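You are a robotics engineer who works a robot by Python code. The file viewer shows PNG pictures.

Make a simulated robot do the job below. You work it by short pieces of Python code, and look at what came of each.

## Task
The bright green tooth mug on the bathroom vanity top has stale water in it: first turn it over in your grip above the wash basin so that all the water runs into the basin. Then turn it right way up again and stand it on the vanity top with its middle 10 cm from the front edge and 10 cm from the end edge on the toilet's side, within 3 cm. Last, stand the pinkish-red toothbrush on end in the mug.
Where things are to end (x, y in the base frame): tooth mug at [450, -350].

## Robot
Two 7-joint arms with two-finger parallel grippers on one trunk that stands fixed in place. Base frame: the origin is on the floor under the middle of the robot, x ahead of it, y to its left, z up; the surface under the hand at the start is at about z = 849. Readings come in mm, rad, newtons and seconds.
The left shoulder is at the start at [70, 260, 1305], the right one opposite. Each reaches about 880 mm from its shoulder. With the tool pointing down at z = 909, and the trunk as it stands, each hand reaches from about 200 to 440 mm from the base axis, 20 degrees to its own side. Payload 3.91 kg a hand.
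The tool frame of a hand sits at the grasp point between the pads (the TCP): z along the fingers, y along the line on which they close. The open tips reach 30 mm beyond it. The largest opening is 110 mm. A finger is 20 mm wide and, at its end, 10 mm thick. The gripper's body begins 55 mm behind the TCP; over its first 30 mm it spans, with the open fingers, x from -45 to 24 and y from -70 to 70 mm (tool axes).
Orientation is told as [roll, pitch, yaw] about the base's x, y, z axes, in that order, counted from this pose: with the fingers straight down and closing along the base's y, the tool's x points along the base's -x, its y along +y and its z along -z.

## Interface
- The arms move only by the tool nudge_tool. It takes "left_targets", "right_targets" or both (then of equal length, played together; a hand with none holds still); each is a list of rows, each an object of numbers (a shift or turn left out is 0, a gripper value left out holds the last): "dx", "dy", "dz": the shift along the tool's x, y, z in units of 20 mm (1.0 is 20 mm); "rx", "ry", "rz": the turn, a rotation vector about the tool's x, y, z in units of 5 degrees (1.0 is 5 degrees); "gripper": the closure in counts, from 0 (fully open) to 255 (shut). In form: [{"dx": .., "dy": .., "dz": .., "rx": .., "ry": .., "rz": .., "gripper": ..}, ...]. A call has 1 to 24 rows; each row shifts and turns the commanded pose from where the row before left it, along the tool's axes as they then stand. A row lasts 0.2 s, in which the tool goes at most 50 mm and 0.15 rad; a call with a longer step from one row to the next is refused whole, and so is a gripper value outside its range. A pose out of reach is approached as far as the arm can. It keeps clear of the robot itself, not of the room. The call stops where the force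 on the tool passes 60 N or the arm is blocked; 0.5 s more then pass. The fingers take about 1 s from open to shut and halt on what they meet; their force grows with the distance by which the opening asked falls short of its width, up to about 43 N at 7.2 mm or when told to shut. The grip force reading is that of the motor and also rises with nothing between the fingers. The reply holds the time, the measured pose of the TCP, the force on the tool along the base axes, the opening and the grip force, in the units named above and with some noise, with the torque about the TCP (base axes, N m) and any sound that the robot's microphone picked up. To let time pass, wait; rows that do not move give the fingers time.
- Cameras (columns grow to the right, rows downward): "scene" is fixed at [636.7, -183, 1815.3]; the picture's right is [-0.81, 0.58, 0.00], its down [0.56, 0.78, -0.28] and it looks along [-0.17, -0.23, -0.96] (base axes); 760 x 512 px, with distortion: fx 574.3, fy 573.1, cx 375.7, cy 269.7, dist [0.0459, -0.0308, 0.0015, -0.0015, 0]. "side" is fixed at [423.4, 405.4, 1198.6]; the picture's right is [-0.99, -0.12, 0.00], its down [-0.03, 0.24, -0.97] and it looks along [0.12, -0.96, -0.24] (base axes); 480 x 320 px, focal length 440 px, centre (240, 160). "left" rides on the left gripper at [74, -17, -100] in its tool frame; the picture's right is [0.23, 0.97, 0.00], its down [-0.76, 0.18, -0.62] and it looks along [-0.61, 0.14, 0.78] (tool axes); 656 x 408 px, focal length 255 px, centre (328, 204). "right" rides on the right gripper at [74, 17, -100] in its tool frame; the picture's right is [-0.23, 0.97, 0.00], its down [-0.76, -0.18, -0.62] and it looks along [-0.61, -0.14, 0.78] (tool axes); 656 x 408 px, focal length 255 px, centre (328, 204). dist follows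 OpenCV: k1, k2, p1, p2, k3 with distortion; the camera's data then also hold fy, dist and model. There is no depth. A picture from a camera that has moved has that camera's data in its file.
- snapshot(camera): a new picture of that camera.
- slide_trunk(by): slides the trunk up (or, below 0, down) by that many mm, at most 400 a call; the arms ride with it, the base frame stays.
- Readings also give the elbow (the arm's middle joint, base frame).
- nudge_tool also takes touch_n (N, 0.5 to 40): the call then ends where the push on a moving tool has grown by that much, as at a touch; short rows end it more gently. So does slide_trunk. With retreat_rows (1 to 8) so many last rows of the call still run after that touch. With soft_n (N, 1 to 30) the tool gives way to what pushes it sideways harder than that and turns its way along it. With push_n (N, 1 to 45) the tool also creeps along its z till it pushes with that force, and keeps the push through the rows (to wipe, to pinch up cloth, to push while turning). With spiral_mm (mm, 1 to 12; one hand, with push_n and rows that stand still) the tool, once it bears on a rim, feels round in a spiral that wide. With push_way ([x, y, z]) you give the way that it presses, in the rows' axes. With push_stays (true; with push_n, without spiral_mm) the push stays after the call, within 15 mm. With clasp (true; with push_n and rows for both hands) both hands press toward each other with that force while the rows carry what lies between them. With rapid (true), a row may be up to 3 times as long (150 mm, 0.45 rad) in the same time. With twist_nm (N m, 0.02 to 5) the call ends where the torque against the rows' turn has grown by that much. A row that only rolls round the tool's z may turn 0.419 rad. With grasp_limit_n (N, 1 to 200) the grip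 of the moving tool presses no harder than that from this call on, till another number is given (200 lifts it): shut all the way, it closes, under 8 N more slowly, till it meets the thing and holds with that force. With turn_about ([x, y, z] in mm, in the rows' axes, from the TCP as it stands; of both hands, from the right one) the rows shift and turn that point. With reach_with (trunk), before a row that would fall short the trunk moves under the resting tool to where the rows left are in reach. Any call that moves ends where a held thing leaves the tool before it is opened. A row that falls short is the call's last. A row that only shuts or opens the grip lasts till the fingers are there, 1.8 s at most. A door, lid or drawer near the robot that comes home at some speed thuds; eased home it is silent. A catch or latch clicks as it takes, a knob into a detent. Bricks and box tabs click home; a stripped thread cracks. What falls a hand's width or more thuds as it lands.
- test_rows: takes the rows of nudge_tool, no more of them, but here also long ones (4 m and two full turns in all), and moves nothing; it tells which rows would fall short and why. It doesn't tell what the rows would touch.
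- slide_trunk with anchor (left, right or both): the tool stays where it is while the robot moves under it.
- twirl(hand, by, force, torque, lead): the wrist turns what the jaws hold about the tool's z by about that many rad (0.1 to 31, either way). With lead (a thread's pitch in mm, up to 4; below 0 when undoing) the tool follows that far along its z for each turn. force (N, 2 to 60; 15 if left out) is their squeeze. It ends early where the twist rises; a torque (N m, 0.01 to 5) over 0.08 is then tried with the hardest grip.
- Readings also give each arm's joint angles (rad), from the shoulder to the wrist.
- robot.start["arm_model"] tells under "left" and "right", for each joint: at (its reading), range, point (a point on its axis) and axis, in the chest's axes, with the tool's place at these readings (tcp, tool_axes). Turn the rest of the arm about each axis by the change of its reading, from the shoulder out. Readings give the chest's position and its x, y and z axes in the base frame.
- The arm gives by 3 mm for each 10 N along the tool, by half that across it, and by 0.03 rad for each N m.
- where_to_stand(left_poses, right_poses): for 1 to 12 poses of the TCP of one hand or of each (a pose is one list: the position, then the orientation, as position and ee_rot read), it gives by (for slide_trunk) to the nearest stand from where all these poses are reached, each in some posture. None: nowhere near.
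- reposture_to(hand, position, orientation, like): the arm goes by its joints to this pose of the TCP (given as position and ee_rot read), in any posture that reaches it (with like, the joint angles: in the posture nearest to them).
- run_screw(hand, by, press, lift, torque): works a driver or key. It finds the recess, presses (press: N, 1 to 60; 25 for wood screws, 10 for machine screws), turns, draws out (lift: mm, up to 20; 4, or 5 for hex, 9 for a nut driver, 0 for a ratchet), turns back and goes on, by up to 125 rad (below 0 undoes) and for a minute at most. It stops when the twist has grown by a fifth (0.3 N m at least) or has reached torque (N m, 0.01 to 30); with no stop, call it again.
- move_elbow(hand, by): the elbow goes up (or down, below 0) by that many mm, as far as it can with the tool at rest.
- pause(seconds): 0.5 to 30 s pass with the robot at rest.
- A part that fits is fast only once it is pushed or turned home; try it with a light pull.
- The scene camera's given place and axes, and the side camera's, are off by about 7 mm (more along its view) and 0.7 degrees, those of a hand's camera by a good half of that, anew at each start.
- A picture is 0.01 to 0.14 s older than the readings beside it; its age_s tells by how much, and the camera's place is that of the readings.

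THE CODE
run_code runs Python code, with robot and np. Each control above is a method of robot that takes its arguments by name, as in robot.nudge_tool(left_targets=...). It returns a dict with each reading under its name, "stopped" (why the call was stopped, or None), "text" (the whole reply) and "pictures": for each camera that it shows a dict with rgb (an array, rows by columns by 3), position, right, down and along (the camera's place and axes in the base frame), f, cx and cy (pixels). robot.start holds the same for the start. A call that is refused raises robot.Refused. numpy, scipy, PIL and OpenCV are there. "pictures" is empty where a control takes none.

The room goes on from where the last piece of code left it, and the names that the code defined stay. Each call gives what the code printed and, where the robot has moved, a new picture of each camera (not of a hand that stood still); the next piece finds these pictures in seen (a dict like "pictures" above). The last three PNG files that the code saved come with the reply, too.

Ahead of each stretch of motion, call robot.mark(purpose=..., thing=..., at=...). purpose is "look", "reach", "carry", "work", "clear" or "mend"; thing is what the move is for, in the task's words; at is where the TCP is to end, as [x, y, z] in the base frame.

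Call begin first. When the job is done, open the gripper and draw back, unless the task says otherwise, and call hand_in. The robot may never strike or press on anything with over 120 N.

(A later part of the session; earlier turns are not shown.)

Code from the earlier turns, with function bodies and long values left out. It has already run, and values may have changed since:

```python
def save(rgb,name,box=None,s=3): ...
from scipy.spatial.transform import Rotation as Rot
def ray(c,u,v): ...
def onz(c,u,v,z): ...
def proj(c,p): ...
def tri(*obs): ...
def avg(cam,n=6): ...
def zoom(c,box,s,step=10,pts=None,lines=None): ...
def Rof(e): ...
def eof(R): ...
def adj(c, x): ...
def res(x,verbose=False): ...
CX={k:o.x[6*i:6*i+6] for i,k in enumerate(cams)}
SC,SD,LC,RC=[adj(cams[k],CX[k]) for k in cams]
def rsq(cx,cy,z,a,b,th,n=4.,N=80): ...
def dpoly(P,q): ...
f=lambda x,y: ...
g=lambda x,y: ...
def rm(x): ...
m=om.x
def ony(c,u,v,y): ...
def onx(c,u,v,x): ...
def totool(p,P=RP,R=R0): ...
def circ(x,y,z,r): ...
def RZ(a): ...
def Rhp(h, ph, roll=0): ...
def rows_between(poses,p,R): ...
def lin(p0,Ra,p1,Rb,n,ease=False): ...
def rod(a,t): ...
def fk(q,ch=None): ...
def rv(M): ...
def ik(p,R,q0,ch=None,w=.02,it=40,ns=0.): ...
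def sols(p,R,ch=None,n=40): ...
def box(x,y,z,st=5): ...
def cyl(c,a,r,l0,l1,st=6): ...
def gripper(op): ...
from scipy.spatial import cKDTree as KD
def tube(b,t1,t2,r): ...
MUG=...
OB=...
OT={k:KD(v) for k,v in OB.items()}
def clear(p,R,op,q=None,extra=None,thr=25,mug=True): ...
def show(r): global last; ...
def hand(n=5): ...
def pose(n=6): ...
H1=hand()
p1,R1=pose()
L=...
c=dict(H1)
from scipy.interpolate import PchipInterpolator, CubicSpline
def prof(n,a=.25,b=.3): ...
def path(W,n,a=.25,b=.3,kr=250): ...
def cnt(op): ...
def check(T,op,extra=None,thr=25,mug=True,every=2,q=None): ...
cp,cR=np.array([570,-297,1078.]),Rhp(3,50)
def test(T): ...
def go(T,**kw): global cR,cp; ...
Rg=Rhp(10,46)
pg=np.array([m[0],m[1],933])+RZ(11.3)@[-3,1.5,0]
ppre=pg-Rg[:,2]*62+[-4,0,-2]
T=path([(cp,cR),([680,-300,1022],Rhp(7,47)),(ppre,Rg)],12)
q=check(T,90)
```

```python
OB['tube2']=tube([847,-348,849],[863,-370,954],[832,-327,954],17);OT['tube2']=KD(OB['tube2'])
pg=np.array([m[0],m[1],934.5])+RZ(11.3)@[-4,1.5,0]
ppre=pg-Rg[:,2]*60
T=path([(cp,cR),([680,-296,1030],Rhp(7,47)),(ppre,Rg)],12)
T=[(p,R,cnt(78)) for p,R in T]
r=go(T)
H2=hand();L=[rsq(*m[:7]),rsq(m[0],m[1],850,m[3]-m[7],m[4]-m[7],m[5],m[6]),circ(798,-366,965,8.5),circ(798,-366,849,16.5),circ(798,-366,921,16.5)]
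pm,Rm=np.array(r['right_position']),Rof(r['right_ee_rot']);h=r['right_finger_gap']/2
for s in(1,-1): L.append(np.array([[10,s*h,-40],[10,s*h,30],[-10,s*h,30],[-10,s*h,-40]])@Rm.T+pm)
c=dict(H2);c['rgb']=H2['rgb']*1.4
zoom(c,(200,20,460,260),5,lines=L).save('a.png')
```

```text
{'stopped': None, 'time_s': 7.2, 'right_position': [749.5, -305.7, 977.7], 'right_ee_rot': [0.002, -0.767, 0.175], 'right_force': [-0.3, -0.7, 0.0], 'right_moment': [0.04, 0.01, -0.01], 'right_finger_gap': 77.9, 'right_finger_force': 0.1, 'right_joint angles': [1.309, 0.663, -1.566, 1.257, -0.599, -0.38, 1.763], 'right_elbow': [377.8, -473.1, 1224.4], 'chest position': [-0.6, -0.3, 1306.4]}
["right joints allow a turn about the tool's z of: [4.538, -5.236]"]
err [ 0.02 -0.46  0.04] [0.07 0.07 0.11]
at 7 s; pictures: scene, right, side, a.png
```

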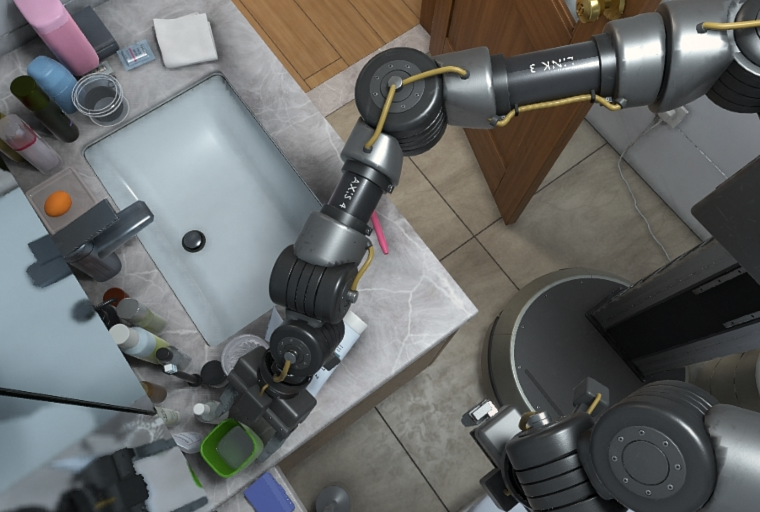

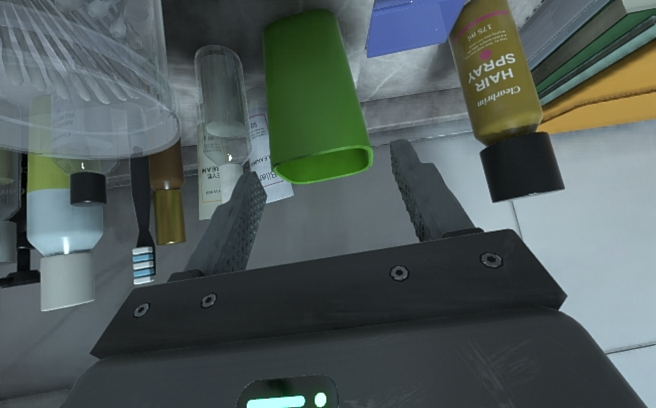

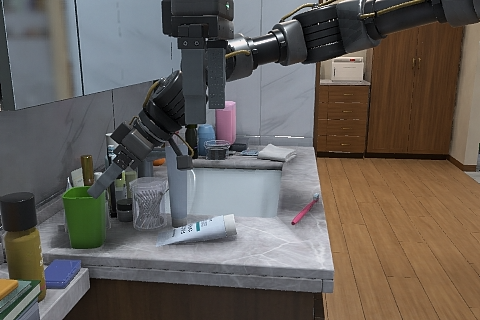

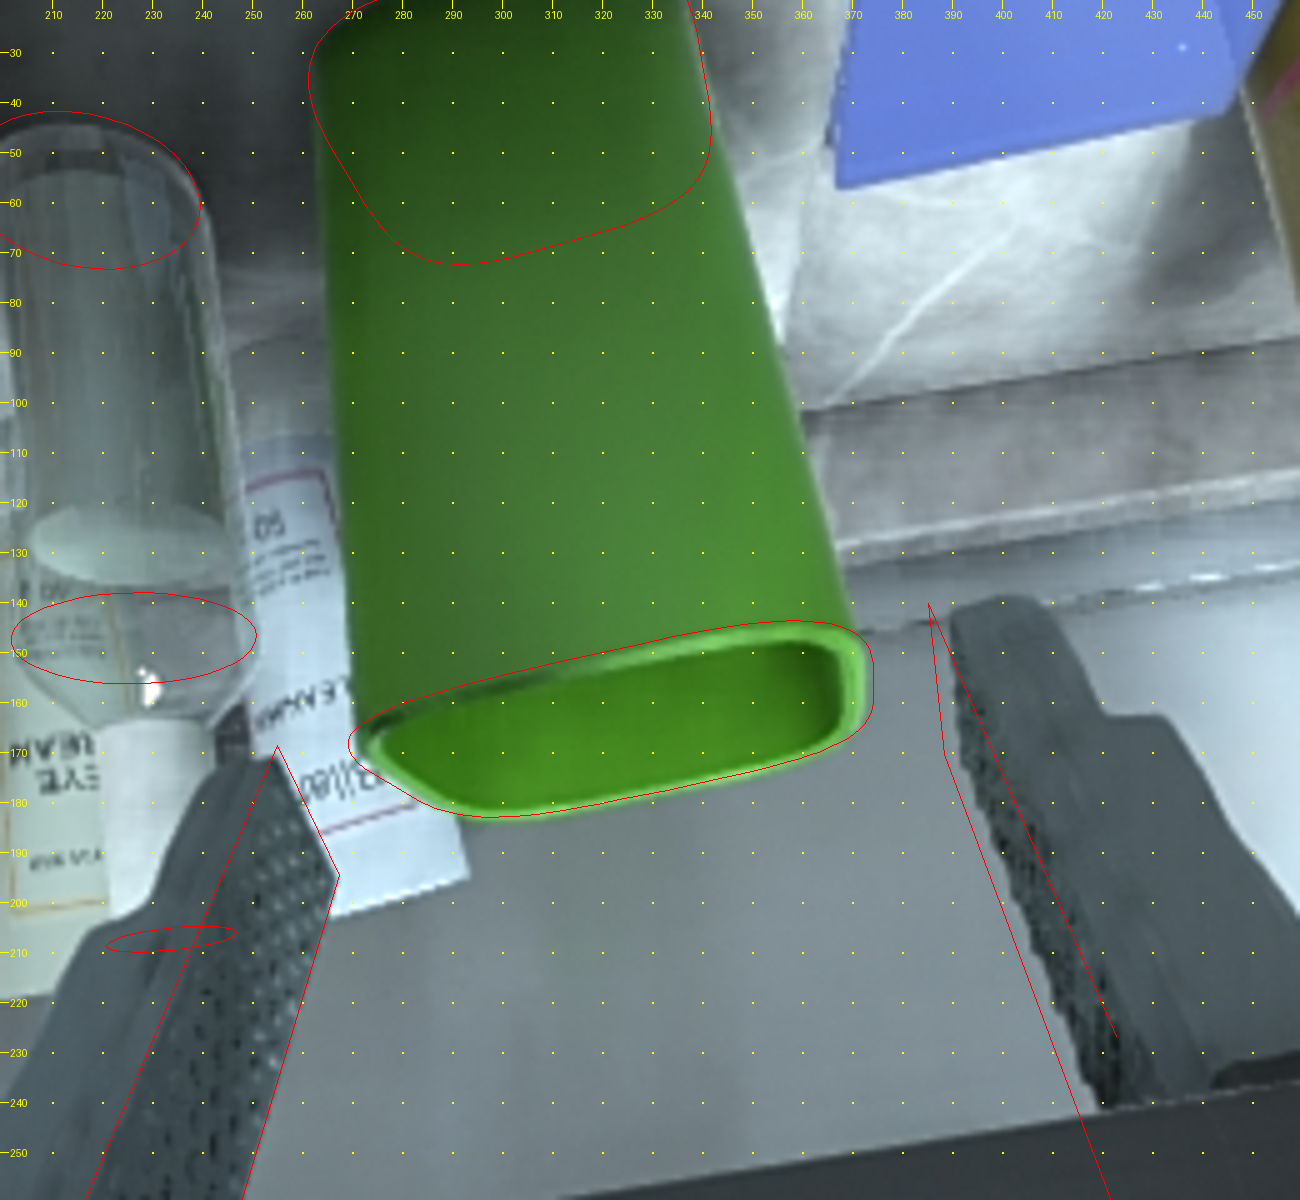

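```python
T=path([(cp,cR),(pg+[0,.4,0],Rg)],8,a=.2,b=.3)
r=go(T,touch_n=4)
if not r['stopped']:
    r=go([(cp+RZ(11.3)@[0,-.7,0],cR,255)],grasp_limit_n=30)
H3=hand();SD3=adj(avg('side'),CX['sd']);SC3=adj(avg('scene'),CX['sc'])
L=[rsq(*m[:7]),rsq(m[0],m[1],850,m[3]-m[7],m[4]-m[7],m[5],m[6]),circ(798,-366,965,8.5)]
zoom(SD3,(30,100,230,270),6,lines=L).save('a.png');zoom(SC3,(140,330,320,500),6,lines=L).save('b.png')
```

```text
{'stopped': None, 'time_s': 10.2, 'right_position': [790.4, -297.3, 932.5], 'right_ee_rot': [0.002, -0.767, 0.175], 'right_force': [-0.2, 0.8, 0.7], 'right_moment': [-0.01, 0.01, 0.01], 'right_finger_gap': 77.9, 'right_finger_force': 0.0, 'right_joint angles': [1.253, 0.492, -1.578, 0.904, -0.503, -0.237, 1.644], 'right_elbow': [402.7, -411.5, 1197.6], 'chest position': [-0.5, -0.3, 1306.4]}
["right joints allow a turn about the tool's z of: [5.76, -5.411]"]
err [-0.13  0.31 -2.  ] [0.07 0.07 0.11]
{'stopped': None, 'time_s': 11.2, 'right_position': [790.8, -298.5, 933.9], 'right_ee_rot': [0.007, -0.766, 0.171], 'right_force': [0.3, -0.3, 0.2], 'right_moment': [0.08, 0.05, 0.01], 'right_finger_gap': 66.5, 'right_finger_force': 27.2, 'right_joint angles': [1.251, 0.494, -1.576, 0.902, -0.503, -0.232, 1.642], 'right_elbow': [398.3, -410.7, 1200.5], 'chest position': [-0.7, -0.2, 1306.4]}
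["right joints allow a turn about the tool's z of: [5.76, -5.411]"]
err [ 0.13 -0.21 -0.6 ] [0.27 0.16 0.08]
at 11 s; pictures: scene, right, side, a.png, b.png
```

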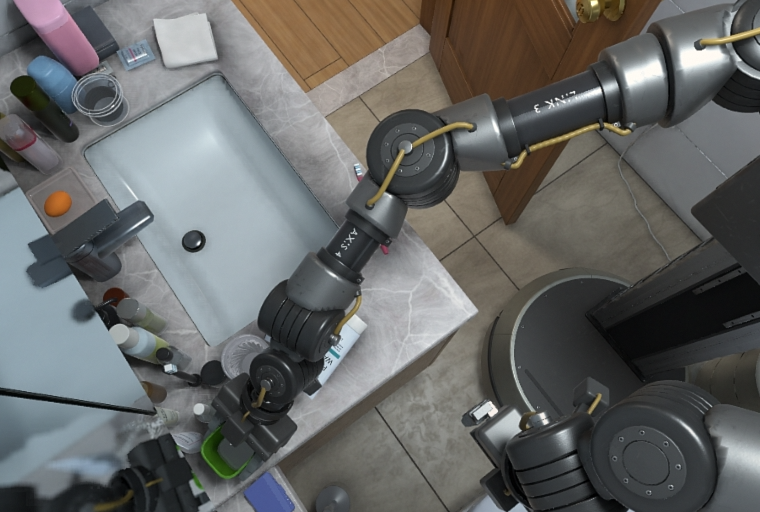

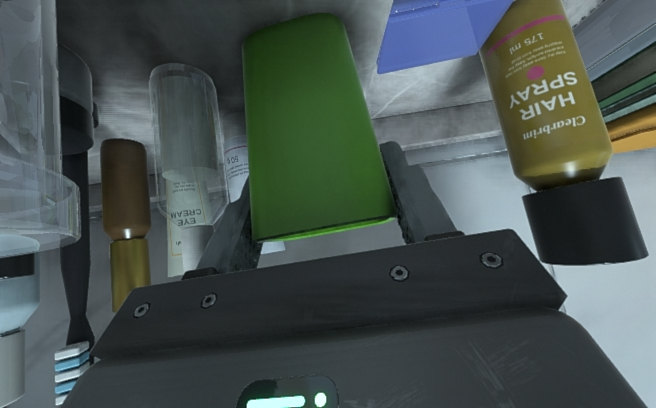

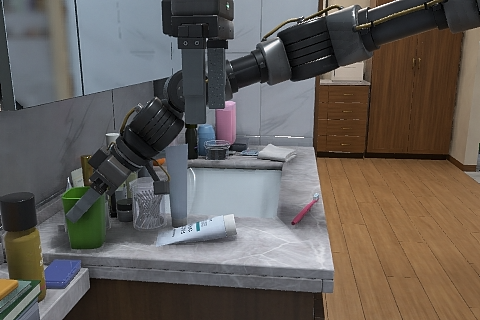

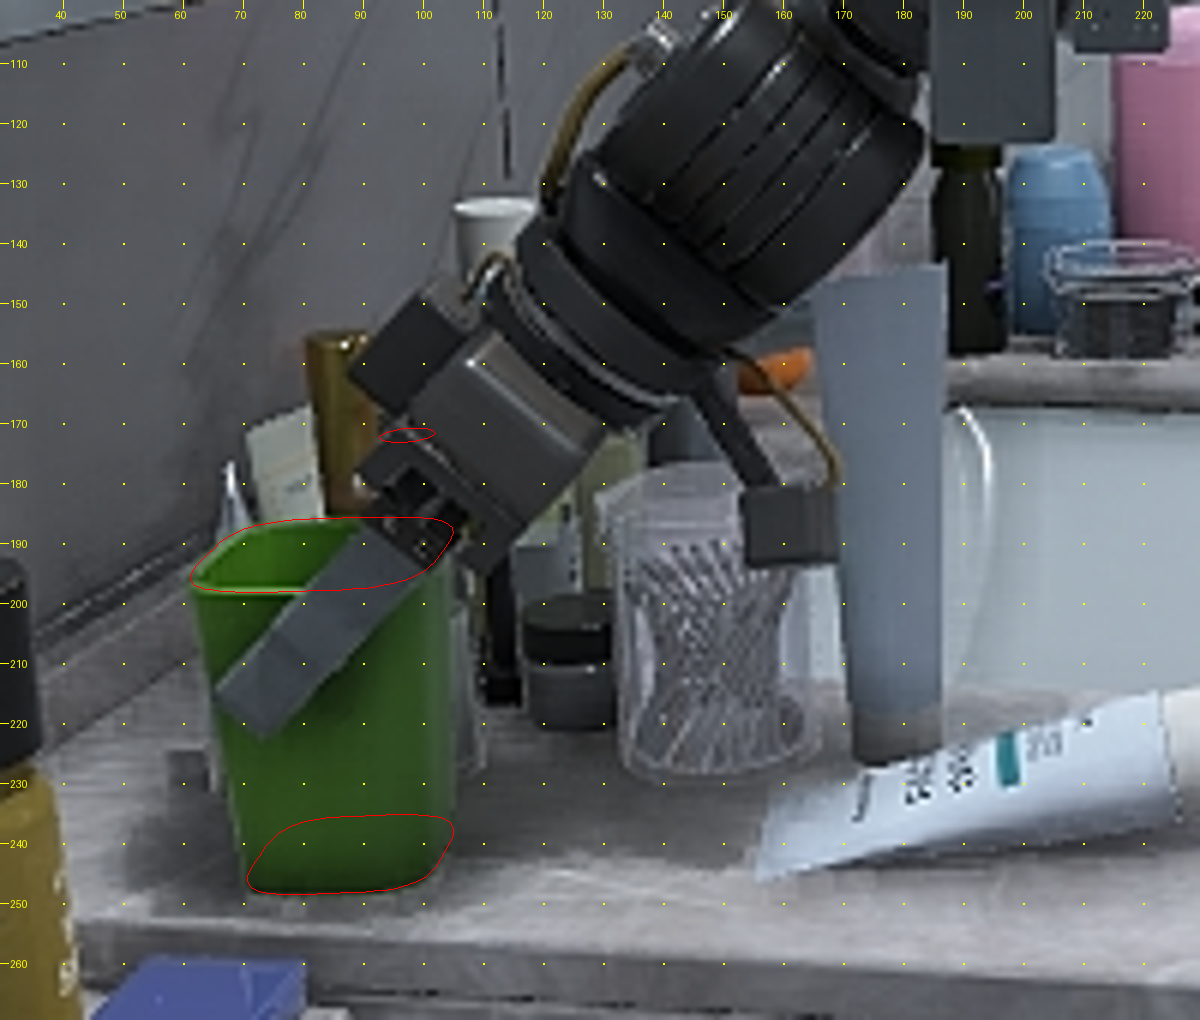

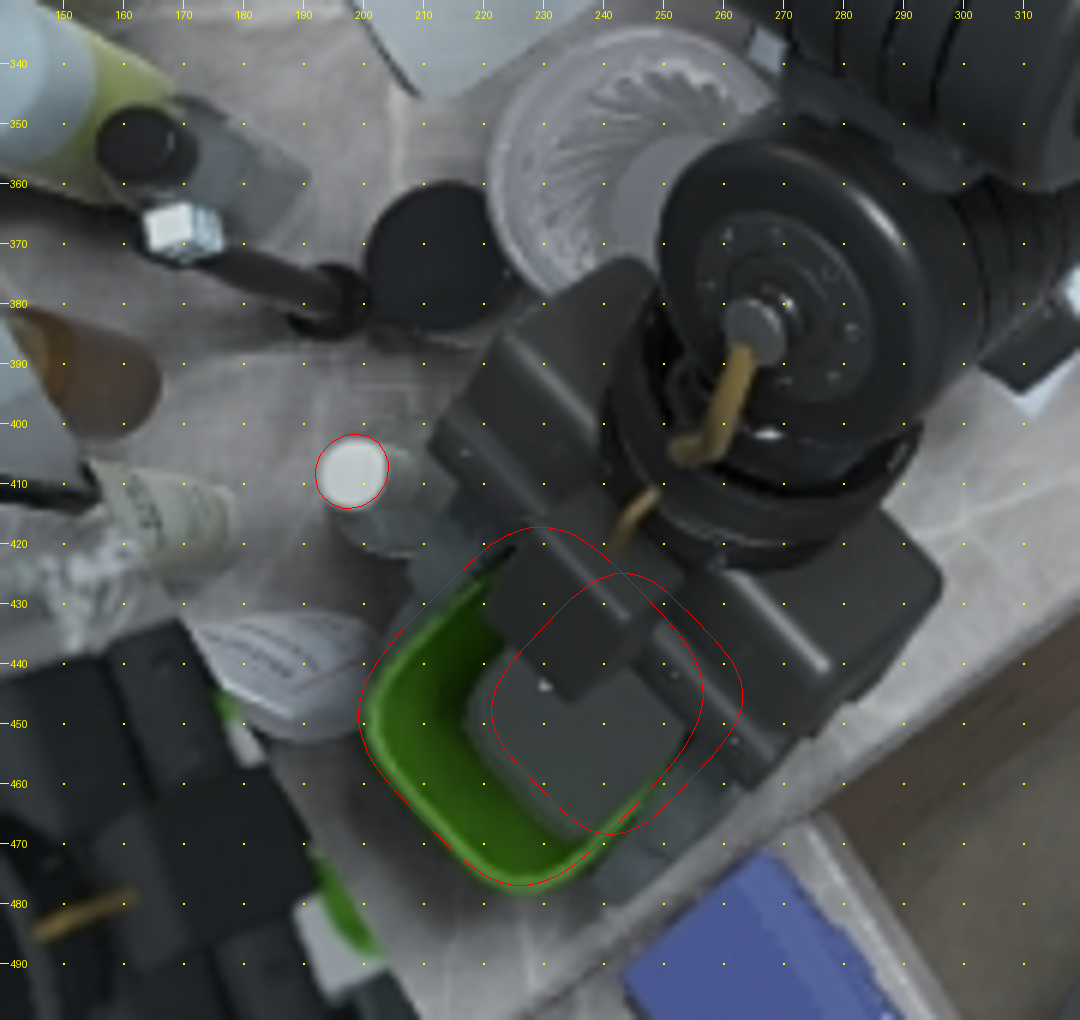

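```python
pG,RG=np.array(last['right_position']),Rof(last['right_ee_rot'])
MUGt=(MUG[::5]+[0,1,0]-pG)@RG
upT=Rg.T@[0,0,1.]; lipT=Rg.T@(np.array([m[0],m[1]+1,947.5])+RZ(10)@[28,28,0]-pG); baseT=Rg.T@(np.array([m[0],m[1]+1,849.2])-pG)
top=box((350,930),(-1100,-250),(847,849),8);OB['top']=top[~((top[:,0]>462)&(top[:,0]<752)&(top[:,1]<-468)&(top[:,1]>-912))];OT['top']=KD(OB['top'])
OB['lefthand']=box((420,570),(-150,0),(1120,1400),10);OT['lefthand']=KD(OB['lefthand'])
hP=-25
def pourpose(ph,ro,lip,h=hP): R=Rhp(h,ph,ro);return (np.array(lip,float)-R@lipT,R)
PW=[pourpose(46,0,[600,-665,985]),pourpose(46,-50,[600,-680,930]),pourpose(45,-90,[600,-688,900]),pourpose(38,-115,[600,-690,895]),pourpose(28,-130,[600,-690,900]),pourpose(10,-147,[602,-690,935]),pourpose(-12,-163,[606,-690,1010]),pourpose(-36,-176,[610,-690,1090])]
CW=[(cp,cR),(cp+[-12,3,25],Rhp(8,46)),([725,-285,995],Rhp(4,46)),([610,-292,1012],Rhp(-2,46)),([535,-375,1012],Rhp(-10,46)),([530,-520,1000],Rhp(-18,46)),PW[0]]
TC=path(CW,24,a=.3,b=.25)
q=check(TC,67,MUGt,thr=40,mug=False,every=1)
TP=path(PW,24)
q=check(TP,67,MUGt,thr=70,mug=False,q=q);print(fk(q)[2][3:])
for p,R in PW:
    g=Rhp(0,46)@R.T@[0,0,-1.];print(p.round(),'tilt',np.degrees(np.arccos(-g[2])).round(),'dir',np.degrees(np.arctan2(g[1],g[0])).round())
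test(TC);test(CW[1:]+PW[1:]+PW[-2::-1]+[([446,-350,935],Rhp(0,46))])
```

```text
0 [ 790. -298.  937.] [ 1.25  0.5  -1.57  0.93 -0.51 -0.26  1.65] 0.0 {'fing-bottle': 7.7, 'fing-jar': 32.3, 'fing-tube2': 7.4, 'body-bottle': 28.8, 'body-jar': 19.7, 'body-tube': 39.7, 'load-bottle': 18.7, 'load-tube2': 8.6, 'load-top': 3.7, 'wrist-tube': 32.0}
1 [ 787. -297.  944.] [ 1.26  0.52 -1.55  0.97 -0.53 -0.29  1.66] 0.0 {'fing-bottle': 10.4, 'fing-jar': 35.6, 'fing-tube2': 11.0, 'body-bottle': 36.3, 'body-jar': 26.1, 'load-bottle': 20.6, 'load-tube2': 11.2, 'load-top': 10.8, 'wrist-tube': 37.3}
2 [ 781. -296.  956.] [ 1.27  0.54 -1.54  1.03 -0.56 -0.34  1.69] 0.0 {'fing-bottle': 13.8, 'fing-jar': 39.7, 'fing-tube2': 17.5, 'body-jar': 36.6, 'body-tube': 39.5, 'load-bottle': 23.4, 'load-tube2': 17.3, 'load-top': 22.0}
3 [ 771. -293.  968.] [ 1.28  0.58 -1.52  1.13 -0.6  -0.4   1.74] 0.0 {'fing-bottle': 22.7, 'fing-tube2': 28.3, 'body-tube': 33.4, 'load-bottle': 28.4, 'load-tube2': 28.6, 'load-top': 34.5}
4 [ 753. -289.  982.] [ 1.28  0.62 -1.49  1.26 -0.66 -0.49  1.82] 0.0 {'fing-bottle': 30.8, 'body-tube': 35.4, 'load-bottle': 38.6, 'load-jar': 39.5}
5 [ 727. -285.  994.] [ 1.28  0.67 -1.46  1.41 -0.73 -0.59  1.91] 0.0 {'body-tube': 38.4, 'load-jar': 37.5}
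6 [ 696. -286. 1002.] [ 1.27  0.72 -1.44  1.56 -0.8  -0.69  2.02] 0.0 {'fing-jar': 39.6, 'load-jar': 37.4, 'load-fw': 29.5}
7 [ 658. -287. 1008.] [ 1.26  0.78 -1.42  1.73 -0.9  -0.78  2.17] 0.0 {'load-fw': 33.8}
8 [ 622. -290. 1012.] [ 1.25  0.81 -1.41  1.87 -1.02 -0.85  2.33] 0.0 {'load-fw': 38.1}
9 [ 591. -299. 1012.] [ 1.24  0.85 -1.41  1.98 -1.13 -0.91  2.49] 0.0 {'load-fw': 37.9}
10 [ 561. -325. 1012.] [ 1.23  0.92 -1.42  2.09 -1.19 -0.94  2.61] 0.0 {'load-fw': 36.9}
11 [ 539. -359. 1012.] [ 1.22  1.02 -1.42  2.15 -1.18 -0.95  2.62] 0.0 {'load-fw': 36.8}
12 [ 534. -391. 1012.] [ 1.19  1.1  -1.41  2.14 -1.09 -0.93  2.53] 0.0 {'load-fw': 36.5}
13 [ 532. -426. 1010.] [ 1.16  1.18 -1.39  2.1  -0.98 -0.89  2.41] 0.0 {}
14 [ 531. -464. 1006.] [ 1.12  1.26 -1.38  2.06 -0.85 -0.84  2.29] 0.0 {}
15 [ 530. -501. 1002.] [ 1.09  1.32 -1.38  1.99 -0.75 -0.78  2.19] 0.0 {}
16 [ 530. -537.  998.] [ 1.06  1.36 -1.38  1.92 -0.67 -0.71  2.12] 0.0 {}
17 [ 534. -572.  993.] [ 1.04  1.39 -1.38  1.83 -0.6  -0.64  2.06] 0.0 {}
18 [ 540. -605.  987.] [ 1.03  1.39 -1.38  1.73 -0.56 -0.58  2.01] 0.0 {}
19 [ 546. -631.  982.] [ 1.02  1.38 -1.38  1.64 -0.53 -0.52  1.97] 0.0 {}
20 [ 551. -651.  977.] [ 1.02  1.37 -1.38  1.56 -0.51 -0.47  1.94] 0.0 {}
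21 [ 556. -665.  974.] [ 1.01  1.36 -1.38  1.5  -0.5  -0.44  1.92] 0.0 {}
22 [ 558. -674.  972.] [ 1.01  1.35 -1.37  1.46 -0.49 -0.42  1.91] 0.0 {}
23 [ 559. -677.  971.] [ 1.01  1.34 -1.37  1.45 -0.49 -0.41  1.9 ] 0.0 {}
1 [ 560. -681.  968.] [ 1.    1.34 -1.38  1.43 -0.47 -0.4   1.82] 0.0 {}
3 [ 563. -694.  958.] [ 1.    1.32 -1.41  1.37 -0.43 -0.35  1.58] 0.0 {}
5 [ 569. -710.  945.] [ 1.02  1.29 -1.46  1.26 -0.39 -0.29  1.2 ] 0.0 {}
7 [ 580. -718.  935.] [ 1.07  1.24 -1.54  1.16 -0.38 -0.22  0.79] 0.0 {}
9 [ 594. -722.  929.] [ 1.12  1.19 -1.63  1.07 -0.34 -0.18  0.38] 0.0 {'fing-tap': 56.5, 'load-tap': 59.1}
11 [ 605. -715.  932.] [ 1.14  1.18 -1.73  1.12 -0.19 -0.25 -0.01] 0.0 {'fing-tap': 37.3, 'load-tap': 44.9}
13 [ 605. -699.  944.] [ 1.09  1.21 -1.82  1.24  0.16 -0.42 -0.4 ] 0.0 {'fing-tap': 39.5, 'load-tap': 30.9}
15 [ 600. -682.  980.] [ 1.01  1.19 -1.92  1.29  0.68 -0.57 -0.87] 0.0 {'fing-tap': 57.1, 'load-tap': 43.2}
17 [ 595. -667. 1037.] [ 0.95  1.12 -1.97  1.23  1.16 -0.61 -1.32] 0.0 {}
19 [ 594. -659. 1078.] [ 0.9   1.03 -1.93  1.07  1.42 -0.58 -1.56] 0.0 {'wrist-top': 68.8}
21 [ 593. -655. 1103.] [ 0.7   0.97 -1.5   0.97  1.43 -0.32 -1.73] 0.0 {'wrist-top': 56.0}
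23 [ 593. -654. 1110.] [ 0.66  0.93 -1.38  0.93  1.43 -0.23 -1.77] 0.0 {'wrist-top': 49.7}
[[ 228.03 -546.31 1112.15]
 [ 394.11 -579.99  950.54]
 [ 454.13 -588.9   998.79]
 [ 494.46 -607.7  1031.11]]
code17:16: RuntimeWarning: invalid value encountered in arccos
  g=Rhp(0,46)@R.T@[0,0,-1.];print(p.round(),'tilt',np.degrees(np.arccos(-g[2])).round(),'dir',np.degrees(np.arctan2(g[1],g[0])).round())
[ 559. -677.  971.] tilt nan dir 0.0
[ 574. -715.  939.] tilt 34.0 dir 71.0
[ 596. -722.  929.] tilt 59.0 dir 55.0
[ 606. -712.  934.] tilt 78.0 dir 47.0
[ 605. -700.  943.] tilt 93.0 dir 43.0
[ 600. -683.  979.] tilt 117.0 dir 37.0
[ 595. -666. 1046.] tilt 143.0 dir 28.0
[ 593. -654. 1110.] tilt 170.0 dir 18.0
max step 40.405767084955365 0.04706025067109869 every row is in reach
max step 347.85850268469426 0.8726646259971647 every row is in reach
at 11 s; pictures: scene, side
```

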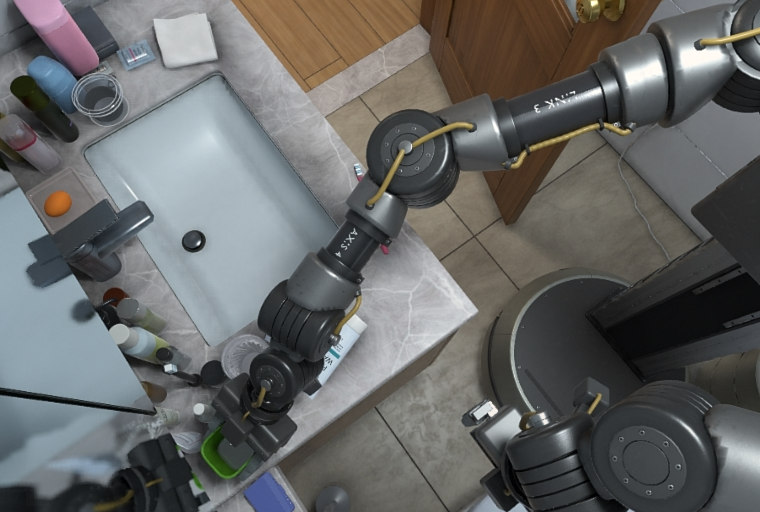

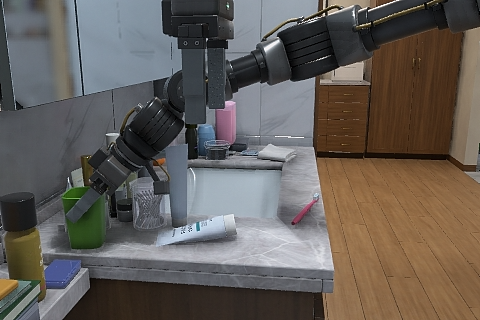

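```python
PW=[pourpose(46,0,[585,-640,990]),pourpose(46,-50,[585,-655,935]),pourpose(45,-90,[585,-663,903]),pourpose(38,-115,[585,-665,897]),pourpose(28,-130,[585,-665,903]),pourpose(10,-147,[590,-668,942]),pourpose(-12,-163,[598,-672,1020]),pourpose(-31,-176,[605,-676,1095])]
CW[-1]=PW[0];CW[-2]=([528,-510,1002],Rhp(-18,46))
TC=path(CW,24,a=.3,b=.25)
robot.mark(purpose='carry',thing='bright green tooth mug',at=[float(x) for x in PW[0][0]])
r=go(TC)
H4=hand();SD4=adj(avg('side'),CX['sd']);SC4=adj(avg('scene'),CX['sc'])
def muglines(r=None):
    r=r or last;p,R=np.array(r['right_position']),Rof(r['right_ee_rot'])
    return [((X+[0,1,0]-pG)@RG)@R.T+p for X in (rsq(*m[:7]),rsq(m[0],m[1],850,m[3]-m[7],m[4]-m[7],m[5],m[6]))]
zoom(SD4,(130,80,340,250),5,lines=muglines()).save('a.png');zoom(SC4,(150,90,340,280),5,lines=muglines()).save('b.png')
```

```text
{'stopped': None, 'time_s': 16.9, 'right_position': [545.1, -651.3, 975.9], 'right_ee_rot': [-0.001, -0.767, -0.433], 'right_force': [0.6, -0.3, -1.8], 'right_moment': [0.03, 0.0, 0.01], 'right_finger_gap': 66.5, 'right_finger_force': 27.7, 'right_joint angles': [1.08, 1.384, -1.466, 1.587, -0.499, -0.482, 1.974], 'right_elbow': [160.6, -625.2, 1261.3], 'chest position': [-0.5, -0.7, 1305.9]}
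["right joints allow a turn about the tool's z of: [1.047, -5.061]"]
err [ 1.    0.64 -0.5 ] [-0.01  0.07  0.15]
at 17 s; pictures: scene, right, side, a.png, b.png
```

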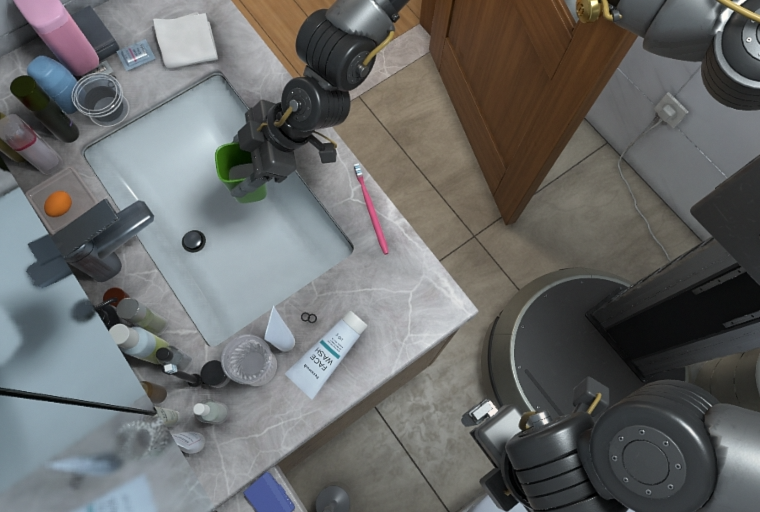

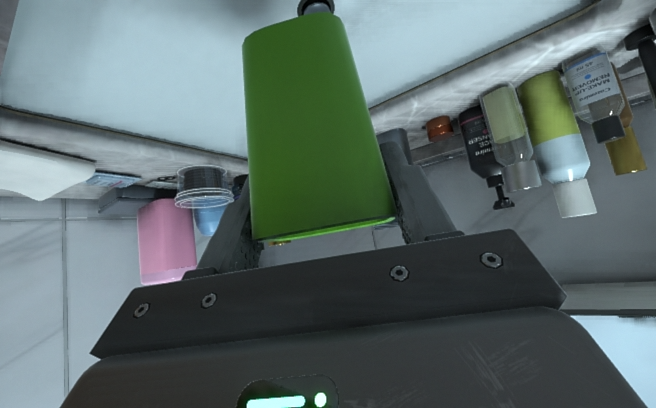

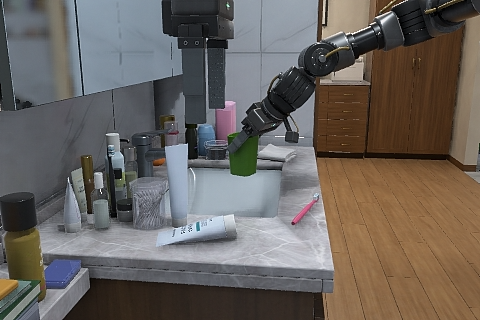

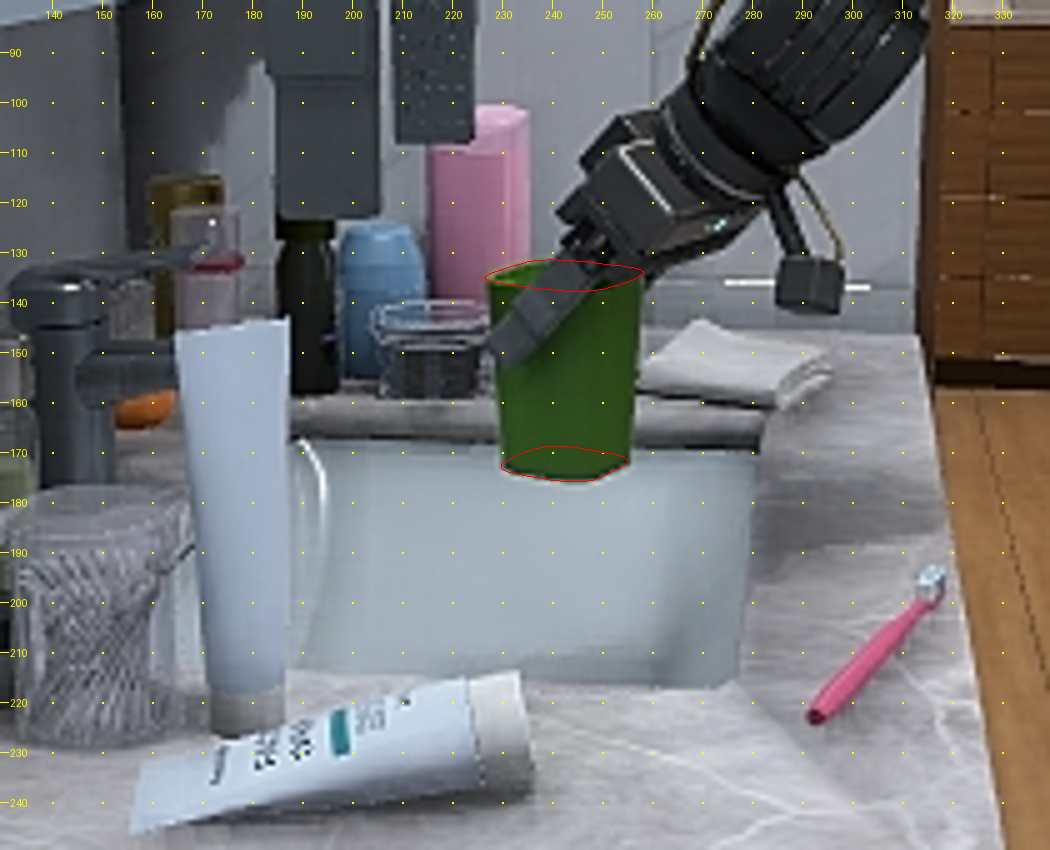

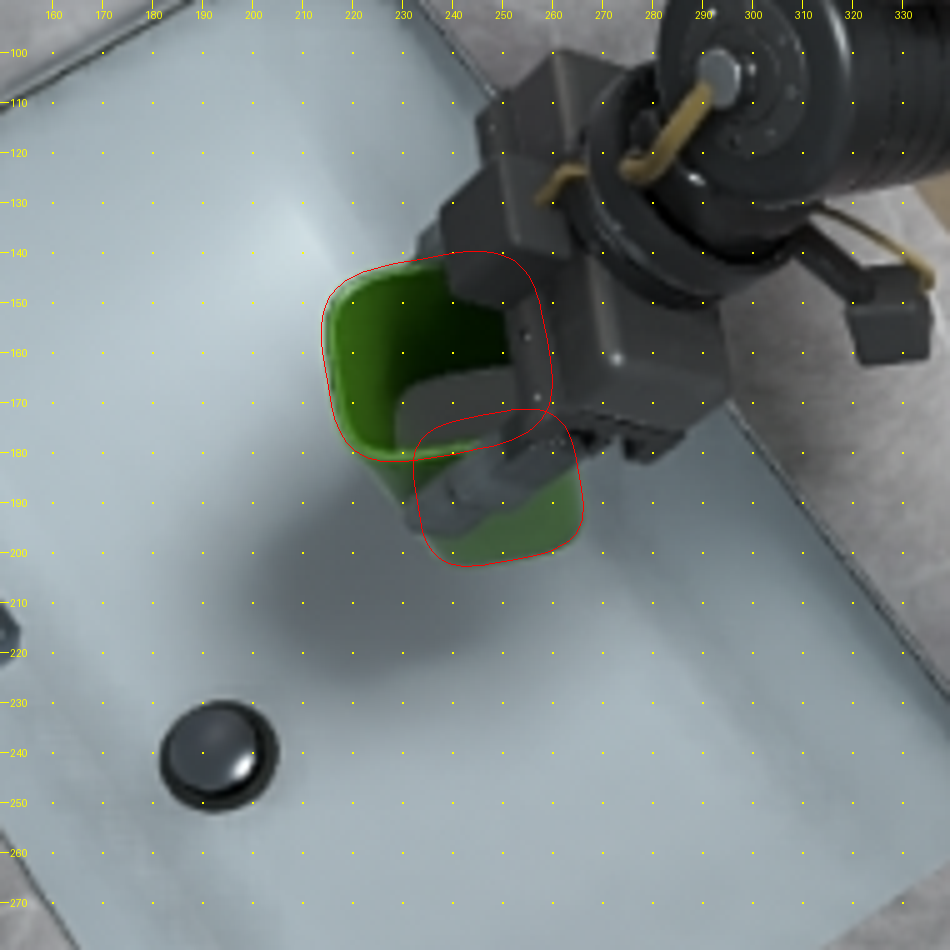

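```python
PW=[pourpose(46,0,[585,-640,990]),pourpose(46,-50,[585,-655,935]),pourpose(45,-90,[585,-663,903]),pourpose(38,-115,[585,-665,897]),pourpose(28,-130,[585,-665,898]),pourpose(17,-141,[587,-666,908]),pourpose(4,-152,[591,-668,955]),pourpose(-12,-163,[598,-672,1020]),pourpose(-31,-176,[605,-676,1095])]
def byroll(ros):
    x=[0,50,90,115,130,141,152,163,176];ph=[46,46,45,38,28,17,4,-12,-31];lip=[w[0]+w[1]@lipT for w in PW]
    return [pourpose(float(PchipInterpolator(x,ph)(a)),-a,PchipInterpolator(x,np.array(lip))(a)) for a in ros]
ros=np.cumsum([3,6,8,8,8,8,8,8,8,7,6,5,4.5,4,4,4,4,4,4,4,3.5,3.5,3,2]);print(ros)
T=byroll(ros);test(T);check(T,67,MUGt,thr=50,mug=False,every=4)
robot.mark(purpose='work',thing='stale water in the tooth mug',at=[float(x) for x in PW[-1][0]])
r=go(T)
```

```text
[  3.    9.   17.   25.   33.   41.   49.   57.   65.   72.   78.   83.   87.5  91.5  95.5  99.5 103.5 107.5 111.5 115.5 119.  122.5 125.5 127.5]
max step 9.664820144027818 0.1396400893741054 every row is in reach
3 [ 549. -675.  957.] [ 1.07  1.35 -1.51  1.47 -0.42 -0.41  1.5 ] 0.0 {}
7 [ 563. -693.  941.] [ 1.09  1.3  -1.58  1.33 -0.37 -0.33  0.91] 0.0 {}
11 [ 577. -698.  932.] [ 1.12  1.25 -1.64  1.25 -0.33 -0.3   0.46] 0.0 {}
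15 [ 586. -695.  932.] [ 1.13  1.24 -1.67  1.25 -0.28 -0.31  0.18] 0.0 {}
19 [ 591. -687.  936.] [ 1.1   1.24 -1.71  1.3  -0.13 -0.39 -0.11] 0.0 {'load-tap': 46.5}
23 [ 591. -677.  940.] [ 1.05  1.25 -1.74  1.36  0.11 -0.49 -0.38] 0.0 {'load-tap': 34.8}
{'stopped': None, 'time_s': 22.4, 'right_position': [590.6, -676.6, 939.5], 'right_ee_rot': [-0.942, 0.552, 1.497], 'right_force': [0.1, 0.4, -0.2], 'right_moment': [0.01, 0.02, 0.01], 'right_finger_gap': 66.1, 'right_finger_force': 26.5, 'right_joint angles': [1.178, 1.237, -1.939, 1.36, 0.133, -0.496, -0.311], 'right_elbow': [206.7, -609.2, 1237.7], 'chest position': [-0.6, -0.5, 1305.9]}
["right joints allow a turn about the tool's z of: [6.283, -2.967]"]
err [-0.03  0.58 -0.87] [ 0.19 -0.03 -0.21]
at 22 s; pictures: scene, right, side
```

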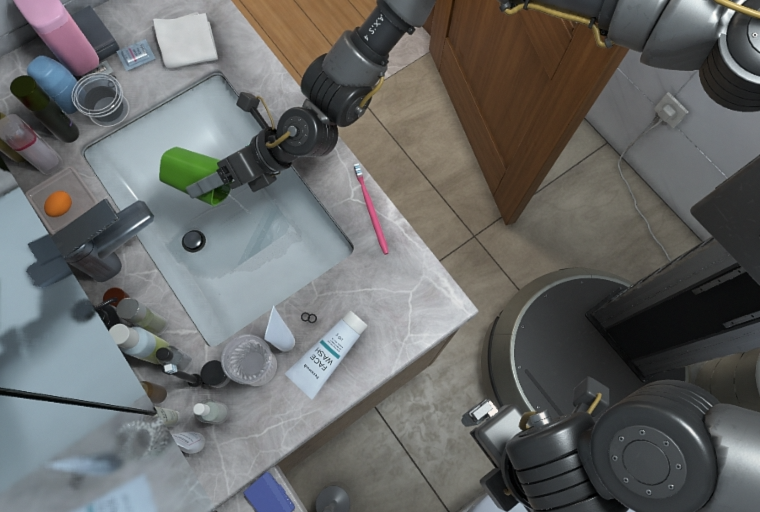

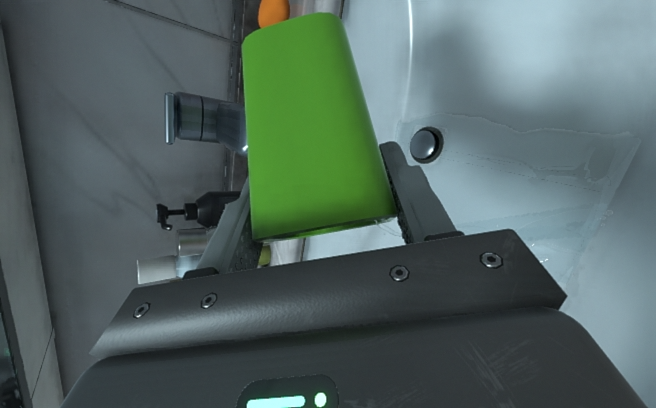

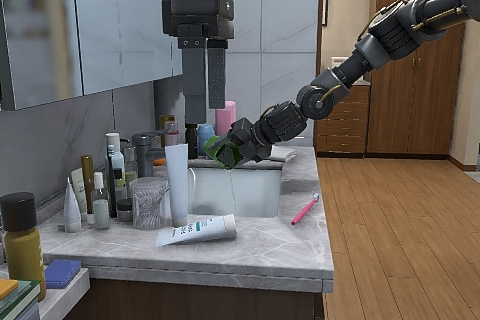

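```python
ros=127.5+(176-127.5)*prof(18,a=.15,b=.25)
T=byroll(ros);test(T)
q=np.array(last['right_joint angles']);worst=99
for p,R in T:
    q,e=ik(p,R,q,ns=.05);c=clear(p,R,67,q,MUGt,70,False);worst=min([worst]+list(c.values()));print(p.round(),q,round(e,3),c)
if worst>20:
    r=go(T);r=robot.pause(seconds=2);show(r)
    SD5=adj(avg('side',3),CX['sd']);zoom(SD5,(130,0,400,250),4,lines=muglines()).save('a.png')
```

```text
max step 18.69167106487336 0.10547010908677178 every row is in reach
[ 591. -677.  941.] [ 1.16  1.24 -1.93  1.36  0.15 -0.5  -0.33] 0.0 {'fing-tap': 53.7, 'load-tap': 34.3}
[ 590. -675.  941.] [ 1.15  1.24 -1.93  1.36  0.19 -0.51 -0.38] 0.0 {'fing-tap': 54.6, 'load-tap': 32.5}
[ 590. -672.  943.] [ 1.12  1.23 -1.93  1.37  0.28 -0.54 -0.47] 0.0 {'fing-tap': 56.0, 'load-tap': 30.1}
[ 589. -669.  947.] [ 1.09  1.22 -1.95  1.38  0.39 -0.57 -0.57] 0.0 {'fing-tap': 57.9, 'load-tap': 28.5}
[ 588. -666.  951.] [ 1.06  1.21 -1.96  1.38  0.51 -0.6  -0.67] 0.0 {'fing-tap': 60.8, 'load-tap': 28.8}
[ 588. -663.  958.] [ 1.04  1.2  -1.97  1.37  0.62 -0.62 -0.78] 0.0 {'fing-tap': 64.8, 'load-tap': 33.0}
[ 587. -660.  971.] [ 1.02  1.2  -1.97  1.38  0.73 -0.64 -0.9 ] 0.0 {'load-tap': 44.2}
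[ 587. -657.  987.] [ 1.01  1.2  -1.98  1.39  0.84 -0.65 -1.02] 0.0 {'load-tap': 60.3}
[ 586. -654. 1004.] [ 0.99  1.19 -1.98  1.39  0.95 -0.66 -1.14] 0.0 {}
[ 586. -652. 1021.] [ 0.98  1.17 -1.97  1.37  1.07 -0.66 -1.27] 0.0 {}
[ 587. -650. 1040.] [ 0.96  1.15 -1.96  1.35  1.18 -0.64 -1.39] 0.0 {}
[ 587. -647. 1057.] [ 0.94  1.13 -1.95  1.32  1.28 -0.63 -1.5 ] 0.0 {}
[ 587. -645. 1074.] [ 0.92  1.11 -1.92  1.28  1.37 -0.6  -1.6 ] 0.0 {}
[ 588. -643. 1090.] [ 0.91  1.08 -1.89  1.23  1.44 -0.57 -1.69] 0.0 {}
[ 589. -642. 1103.] [ 0.8   1.07 -1.68  1.21  1.43 -0.47 -1.78] 0.0 {}
[ 590. -641. 1111.] [ 0.76  1.05 -1.6   1.18  1.44 -0.41 -1.84] 0.0 {}
[ 590. -641. 1116.] [ 0.73  1.04 -1.53  1.17  1.43 -0.37 -1.87] 0.0 {}
[ 590. -641. 1118.] [ 0.72  1.03 -1.5   1.17  1.43 -0.36 -1.88] 0.0 {}
{'stopped': None, 'time_s': 28.9, 'right_position': [589.7, -639.9, 1116.9], 'right_ee_rot': [-3.023, 1.027, -0.296], 'right_force': [0.3, -0.7, -0.6], 'right_moment': [0.02, 0.02, -0.01], 'right_finger_gap': 66.1, 'right_finger_force': 26.5, 'right_joint angles': [0.745, 1.035, -1.56, 1.159, 1.45, -0.382, -1.868], 'right_elbow': [222.4, -569.5, 1143.8], 'chest position': [-0.5, -0.5, 1306.3]}
["right joints allow a turn about the tool's z of: [6.283, -1.047]"]
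err [-0.47  0.74 -1.14] [0.11 0.04 0.16]
{'stopped': None, 'time_s': 30.9, 'right_position': [589.7, -639.8, 1117.2], 'right_ee_rot': [-3.021, 1.025, -0.295], 'right_force': [-0.6, 0.1, -1.1], 'right_mean force': [-0.01, 0.03, -0.61], 'right_moment': [0.01, -0.01, 0.02], 'right_finger_gap': 66.1, 'right_finger_force': 26.6, 'right_joint angles': [0.745, 1.035, -1.56, 1.161, 1.45, -0.382, -1.868], 'right_elbow': [222.4, -569.5, 1143.8], 'chest position': [-0.5, -0.5, 1306.2]}
[]
at 31 s; pictures: scene, right, side, a.png
```

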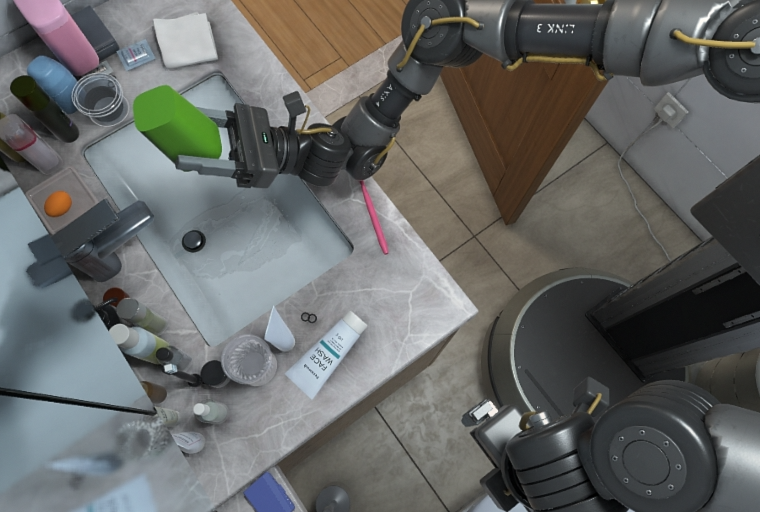

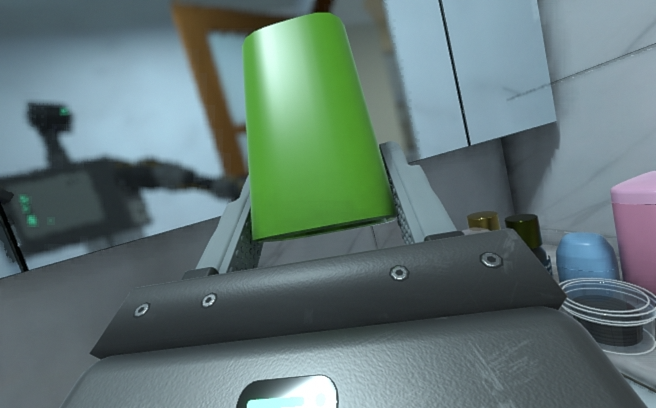

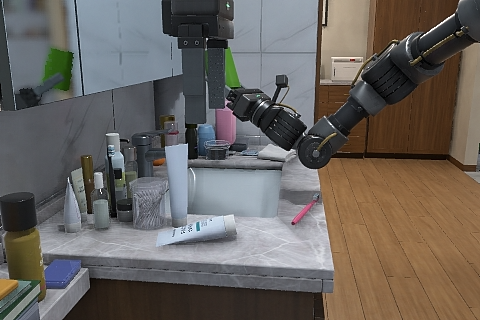

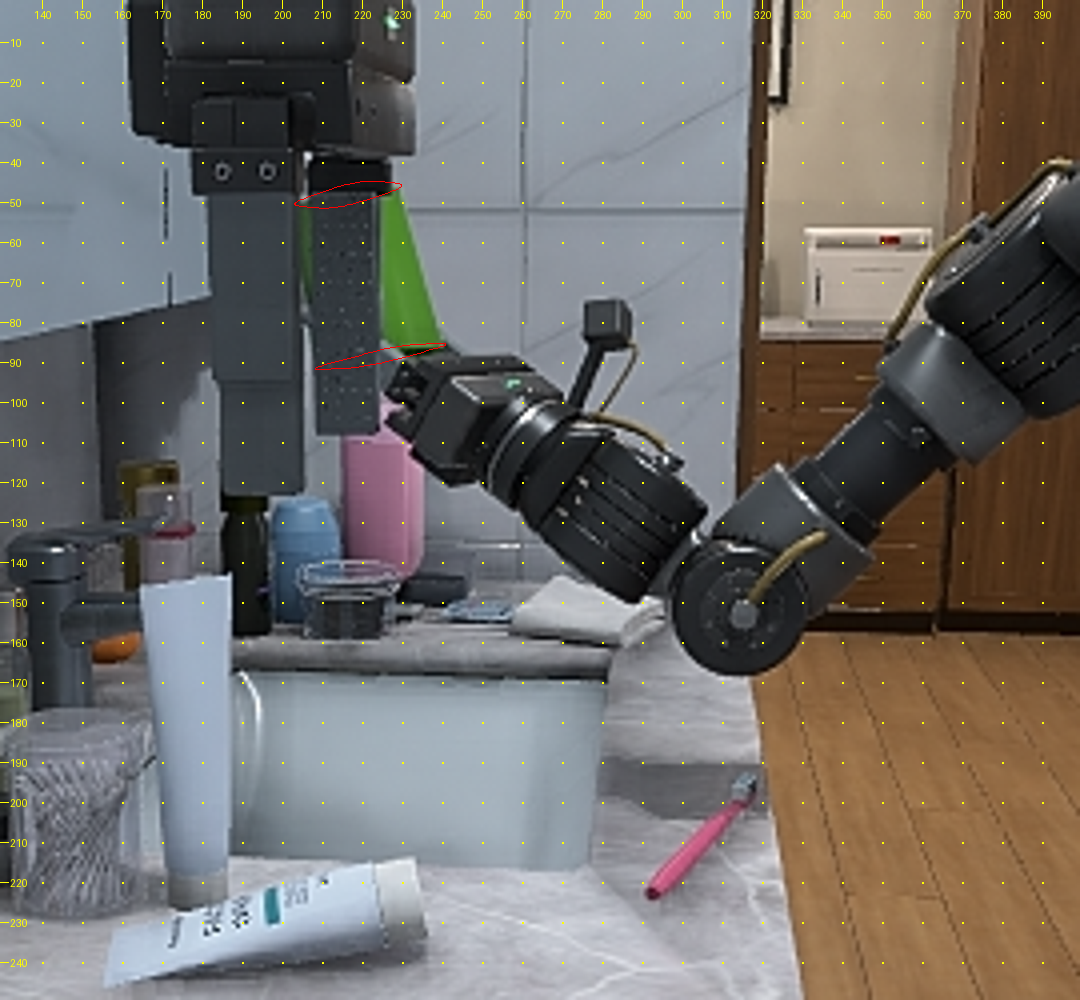

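```python
Rpl=Rhp(-2,46);ppl=np.array([450.5,-350,849.2])-Rpl@baseT;print(ppl)
W=[(cp,cR),([580,-645,1062],Rhp(-25,-8,-156)),([568,-648,1010],Rhp(-25,17,-130)),([555,-645,990],Rhp(-25,36,-95)),([540,-625,985],Rhp(-23,45,-50)),([520,-590,985],Rhp(-20,46,-14)),([490,-505,985],Rhp(-13,46,0)),([455,-385,975],Rhp(-4,46)),(ppl+[0,0,10],Rpl)]
T=path(W,42,a=.08,b=.25)
check(T,67,MUGt,thr=50,mug=False,every=3);test(T[:24]);print(robot.test_rows(right_targets=rows_between(T[1::2]+[(ppl,Rpl)],cp,cR))['text'])
print([round(float(np.linalg.norm(rv(a[1].T@b[1]))),3) for a,b in zip(T,T[1:])])
```

```text
[ 446.47 -349.97  933.9 ]
2 [ 587. -642. 1100.] [ 0.7   1.1  -1.5   1.29  1.34 -0.42 -1.79] 0.0 {}
5 [ 580. -645. 1062.] [ 0.66  1.21 -1.46  1.47  1.08 -0.54 -1.5 ] 0.0 {}
8 [ 573. -647. 1028.] [ 0.66  1.29 -1.41  1.59  0.75 -0.64 -1.09] 0.0 {}
11 [ 566. -648. 1006.] [ 0.7   1.37 -1.32  1.65  0.3  -0.66 -0.6 ] 0.0 {}
14 [ 559. -646.  994.] [ 0.74  1.39 -1.23  1.66 -0.08 -0.65 -0.1 ] 0.0 {}
17 [ 552. -643.  989.] [ 0.76  1.39 -1.16  1.65 -0.33 -0.59  0.33] 0.0 {}
20 [ 546. -634.  986.] [ 0.77  1.38 -1.1   1.66 -0.49 -0.57  0.76] 0.0 {}
23 [ 538. -622.  985.] [ 0.75  1.39 -1.06  1.7  -0.55 -0.56  1.16] 0.0 {}
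26 [ 526. -602.  985.] [ 0.71  1.4  -1.03  1.78 -0.57 -0.6   1.6 ] 0.0 {}
29 [ 502. -540.  985.] [ 0.66  1.43 -1.03  1.97 -0.55 -0.68  1.91] 0.0 {}
32 [ 473. -450.  983.] [ 0.64  1.36 -1.04  2.2  -0.62 -0.87  2.05] 0.0 {'load-top': 49.5}
35 [ 456. -389.  976.] [ 0.65  1.27 -1.07  2.31 -0.7  -1.    2.07] 0.0 {'load-fw': 42.0, 'load-top': 42.2}
38 [ 449. -359.  955.] [ 0.57  1.2  -1.08  2.31 -0.58 -1.08  1.94] 0.0 {'load-fw': 42.3, 'load-top': 21.3}
41 [ 446. -350.  944.] [ 0.52  1.17 -1.07  2.3  -0.47 -1.1   1.83] 0.0 {'load-fw': 42.8, 'load-top': 10.6}
max step 13.378060979139956 0.12757164045720726 every row is in reach
every row is in reach
[0.057, 0.095, 0.124, 0.12, 0.115, 0.117, 0.123, 0.126, 0.125, 0.12, 0.117, 0.123, 0.127, 0.128, 0.124, 0.114, 0.115, 0.122, 0.126, 0.127, 0.125, 0.12, 0.122, 0.137, 0.138, 0.123, 0.095, 0.075, 0.069, 0.042, 0.025, 0.037, 0.04, 0.033, 0.023, 0.014, 0.01, 0.007, 0.005, 0.003, 0.001]
at 31 s; pictures: scene, side
```

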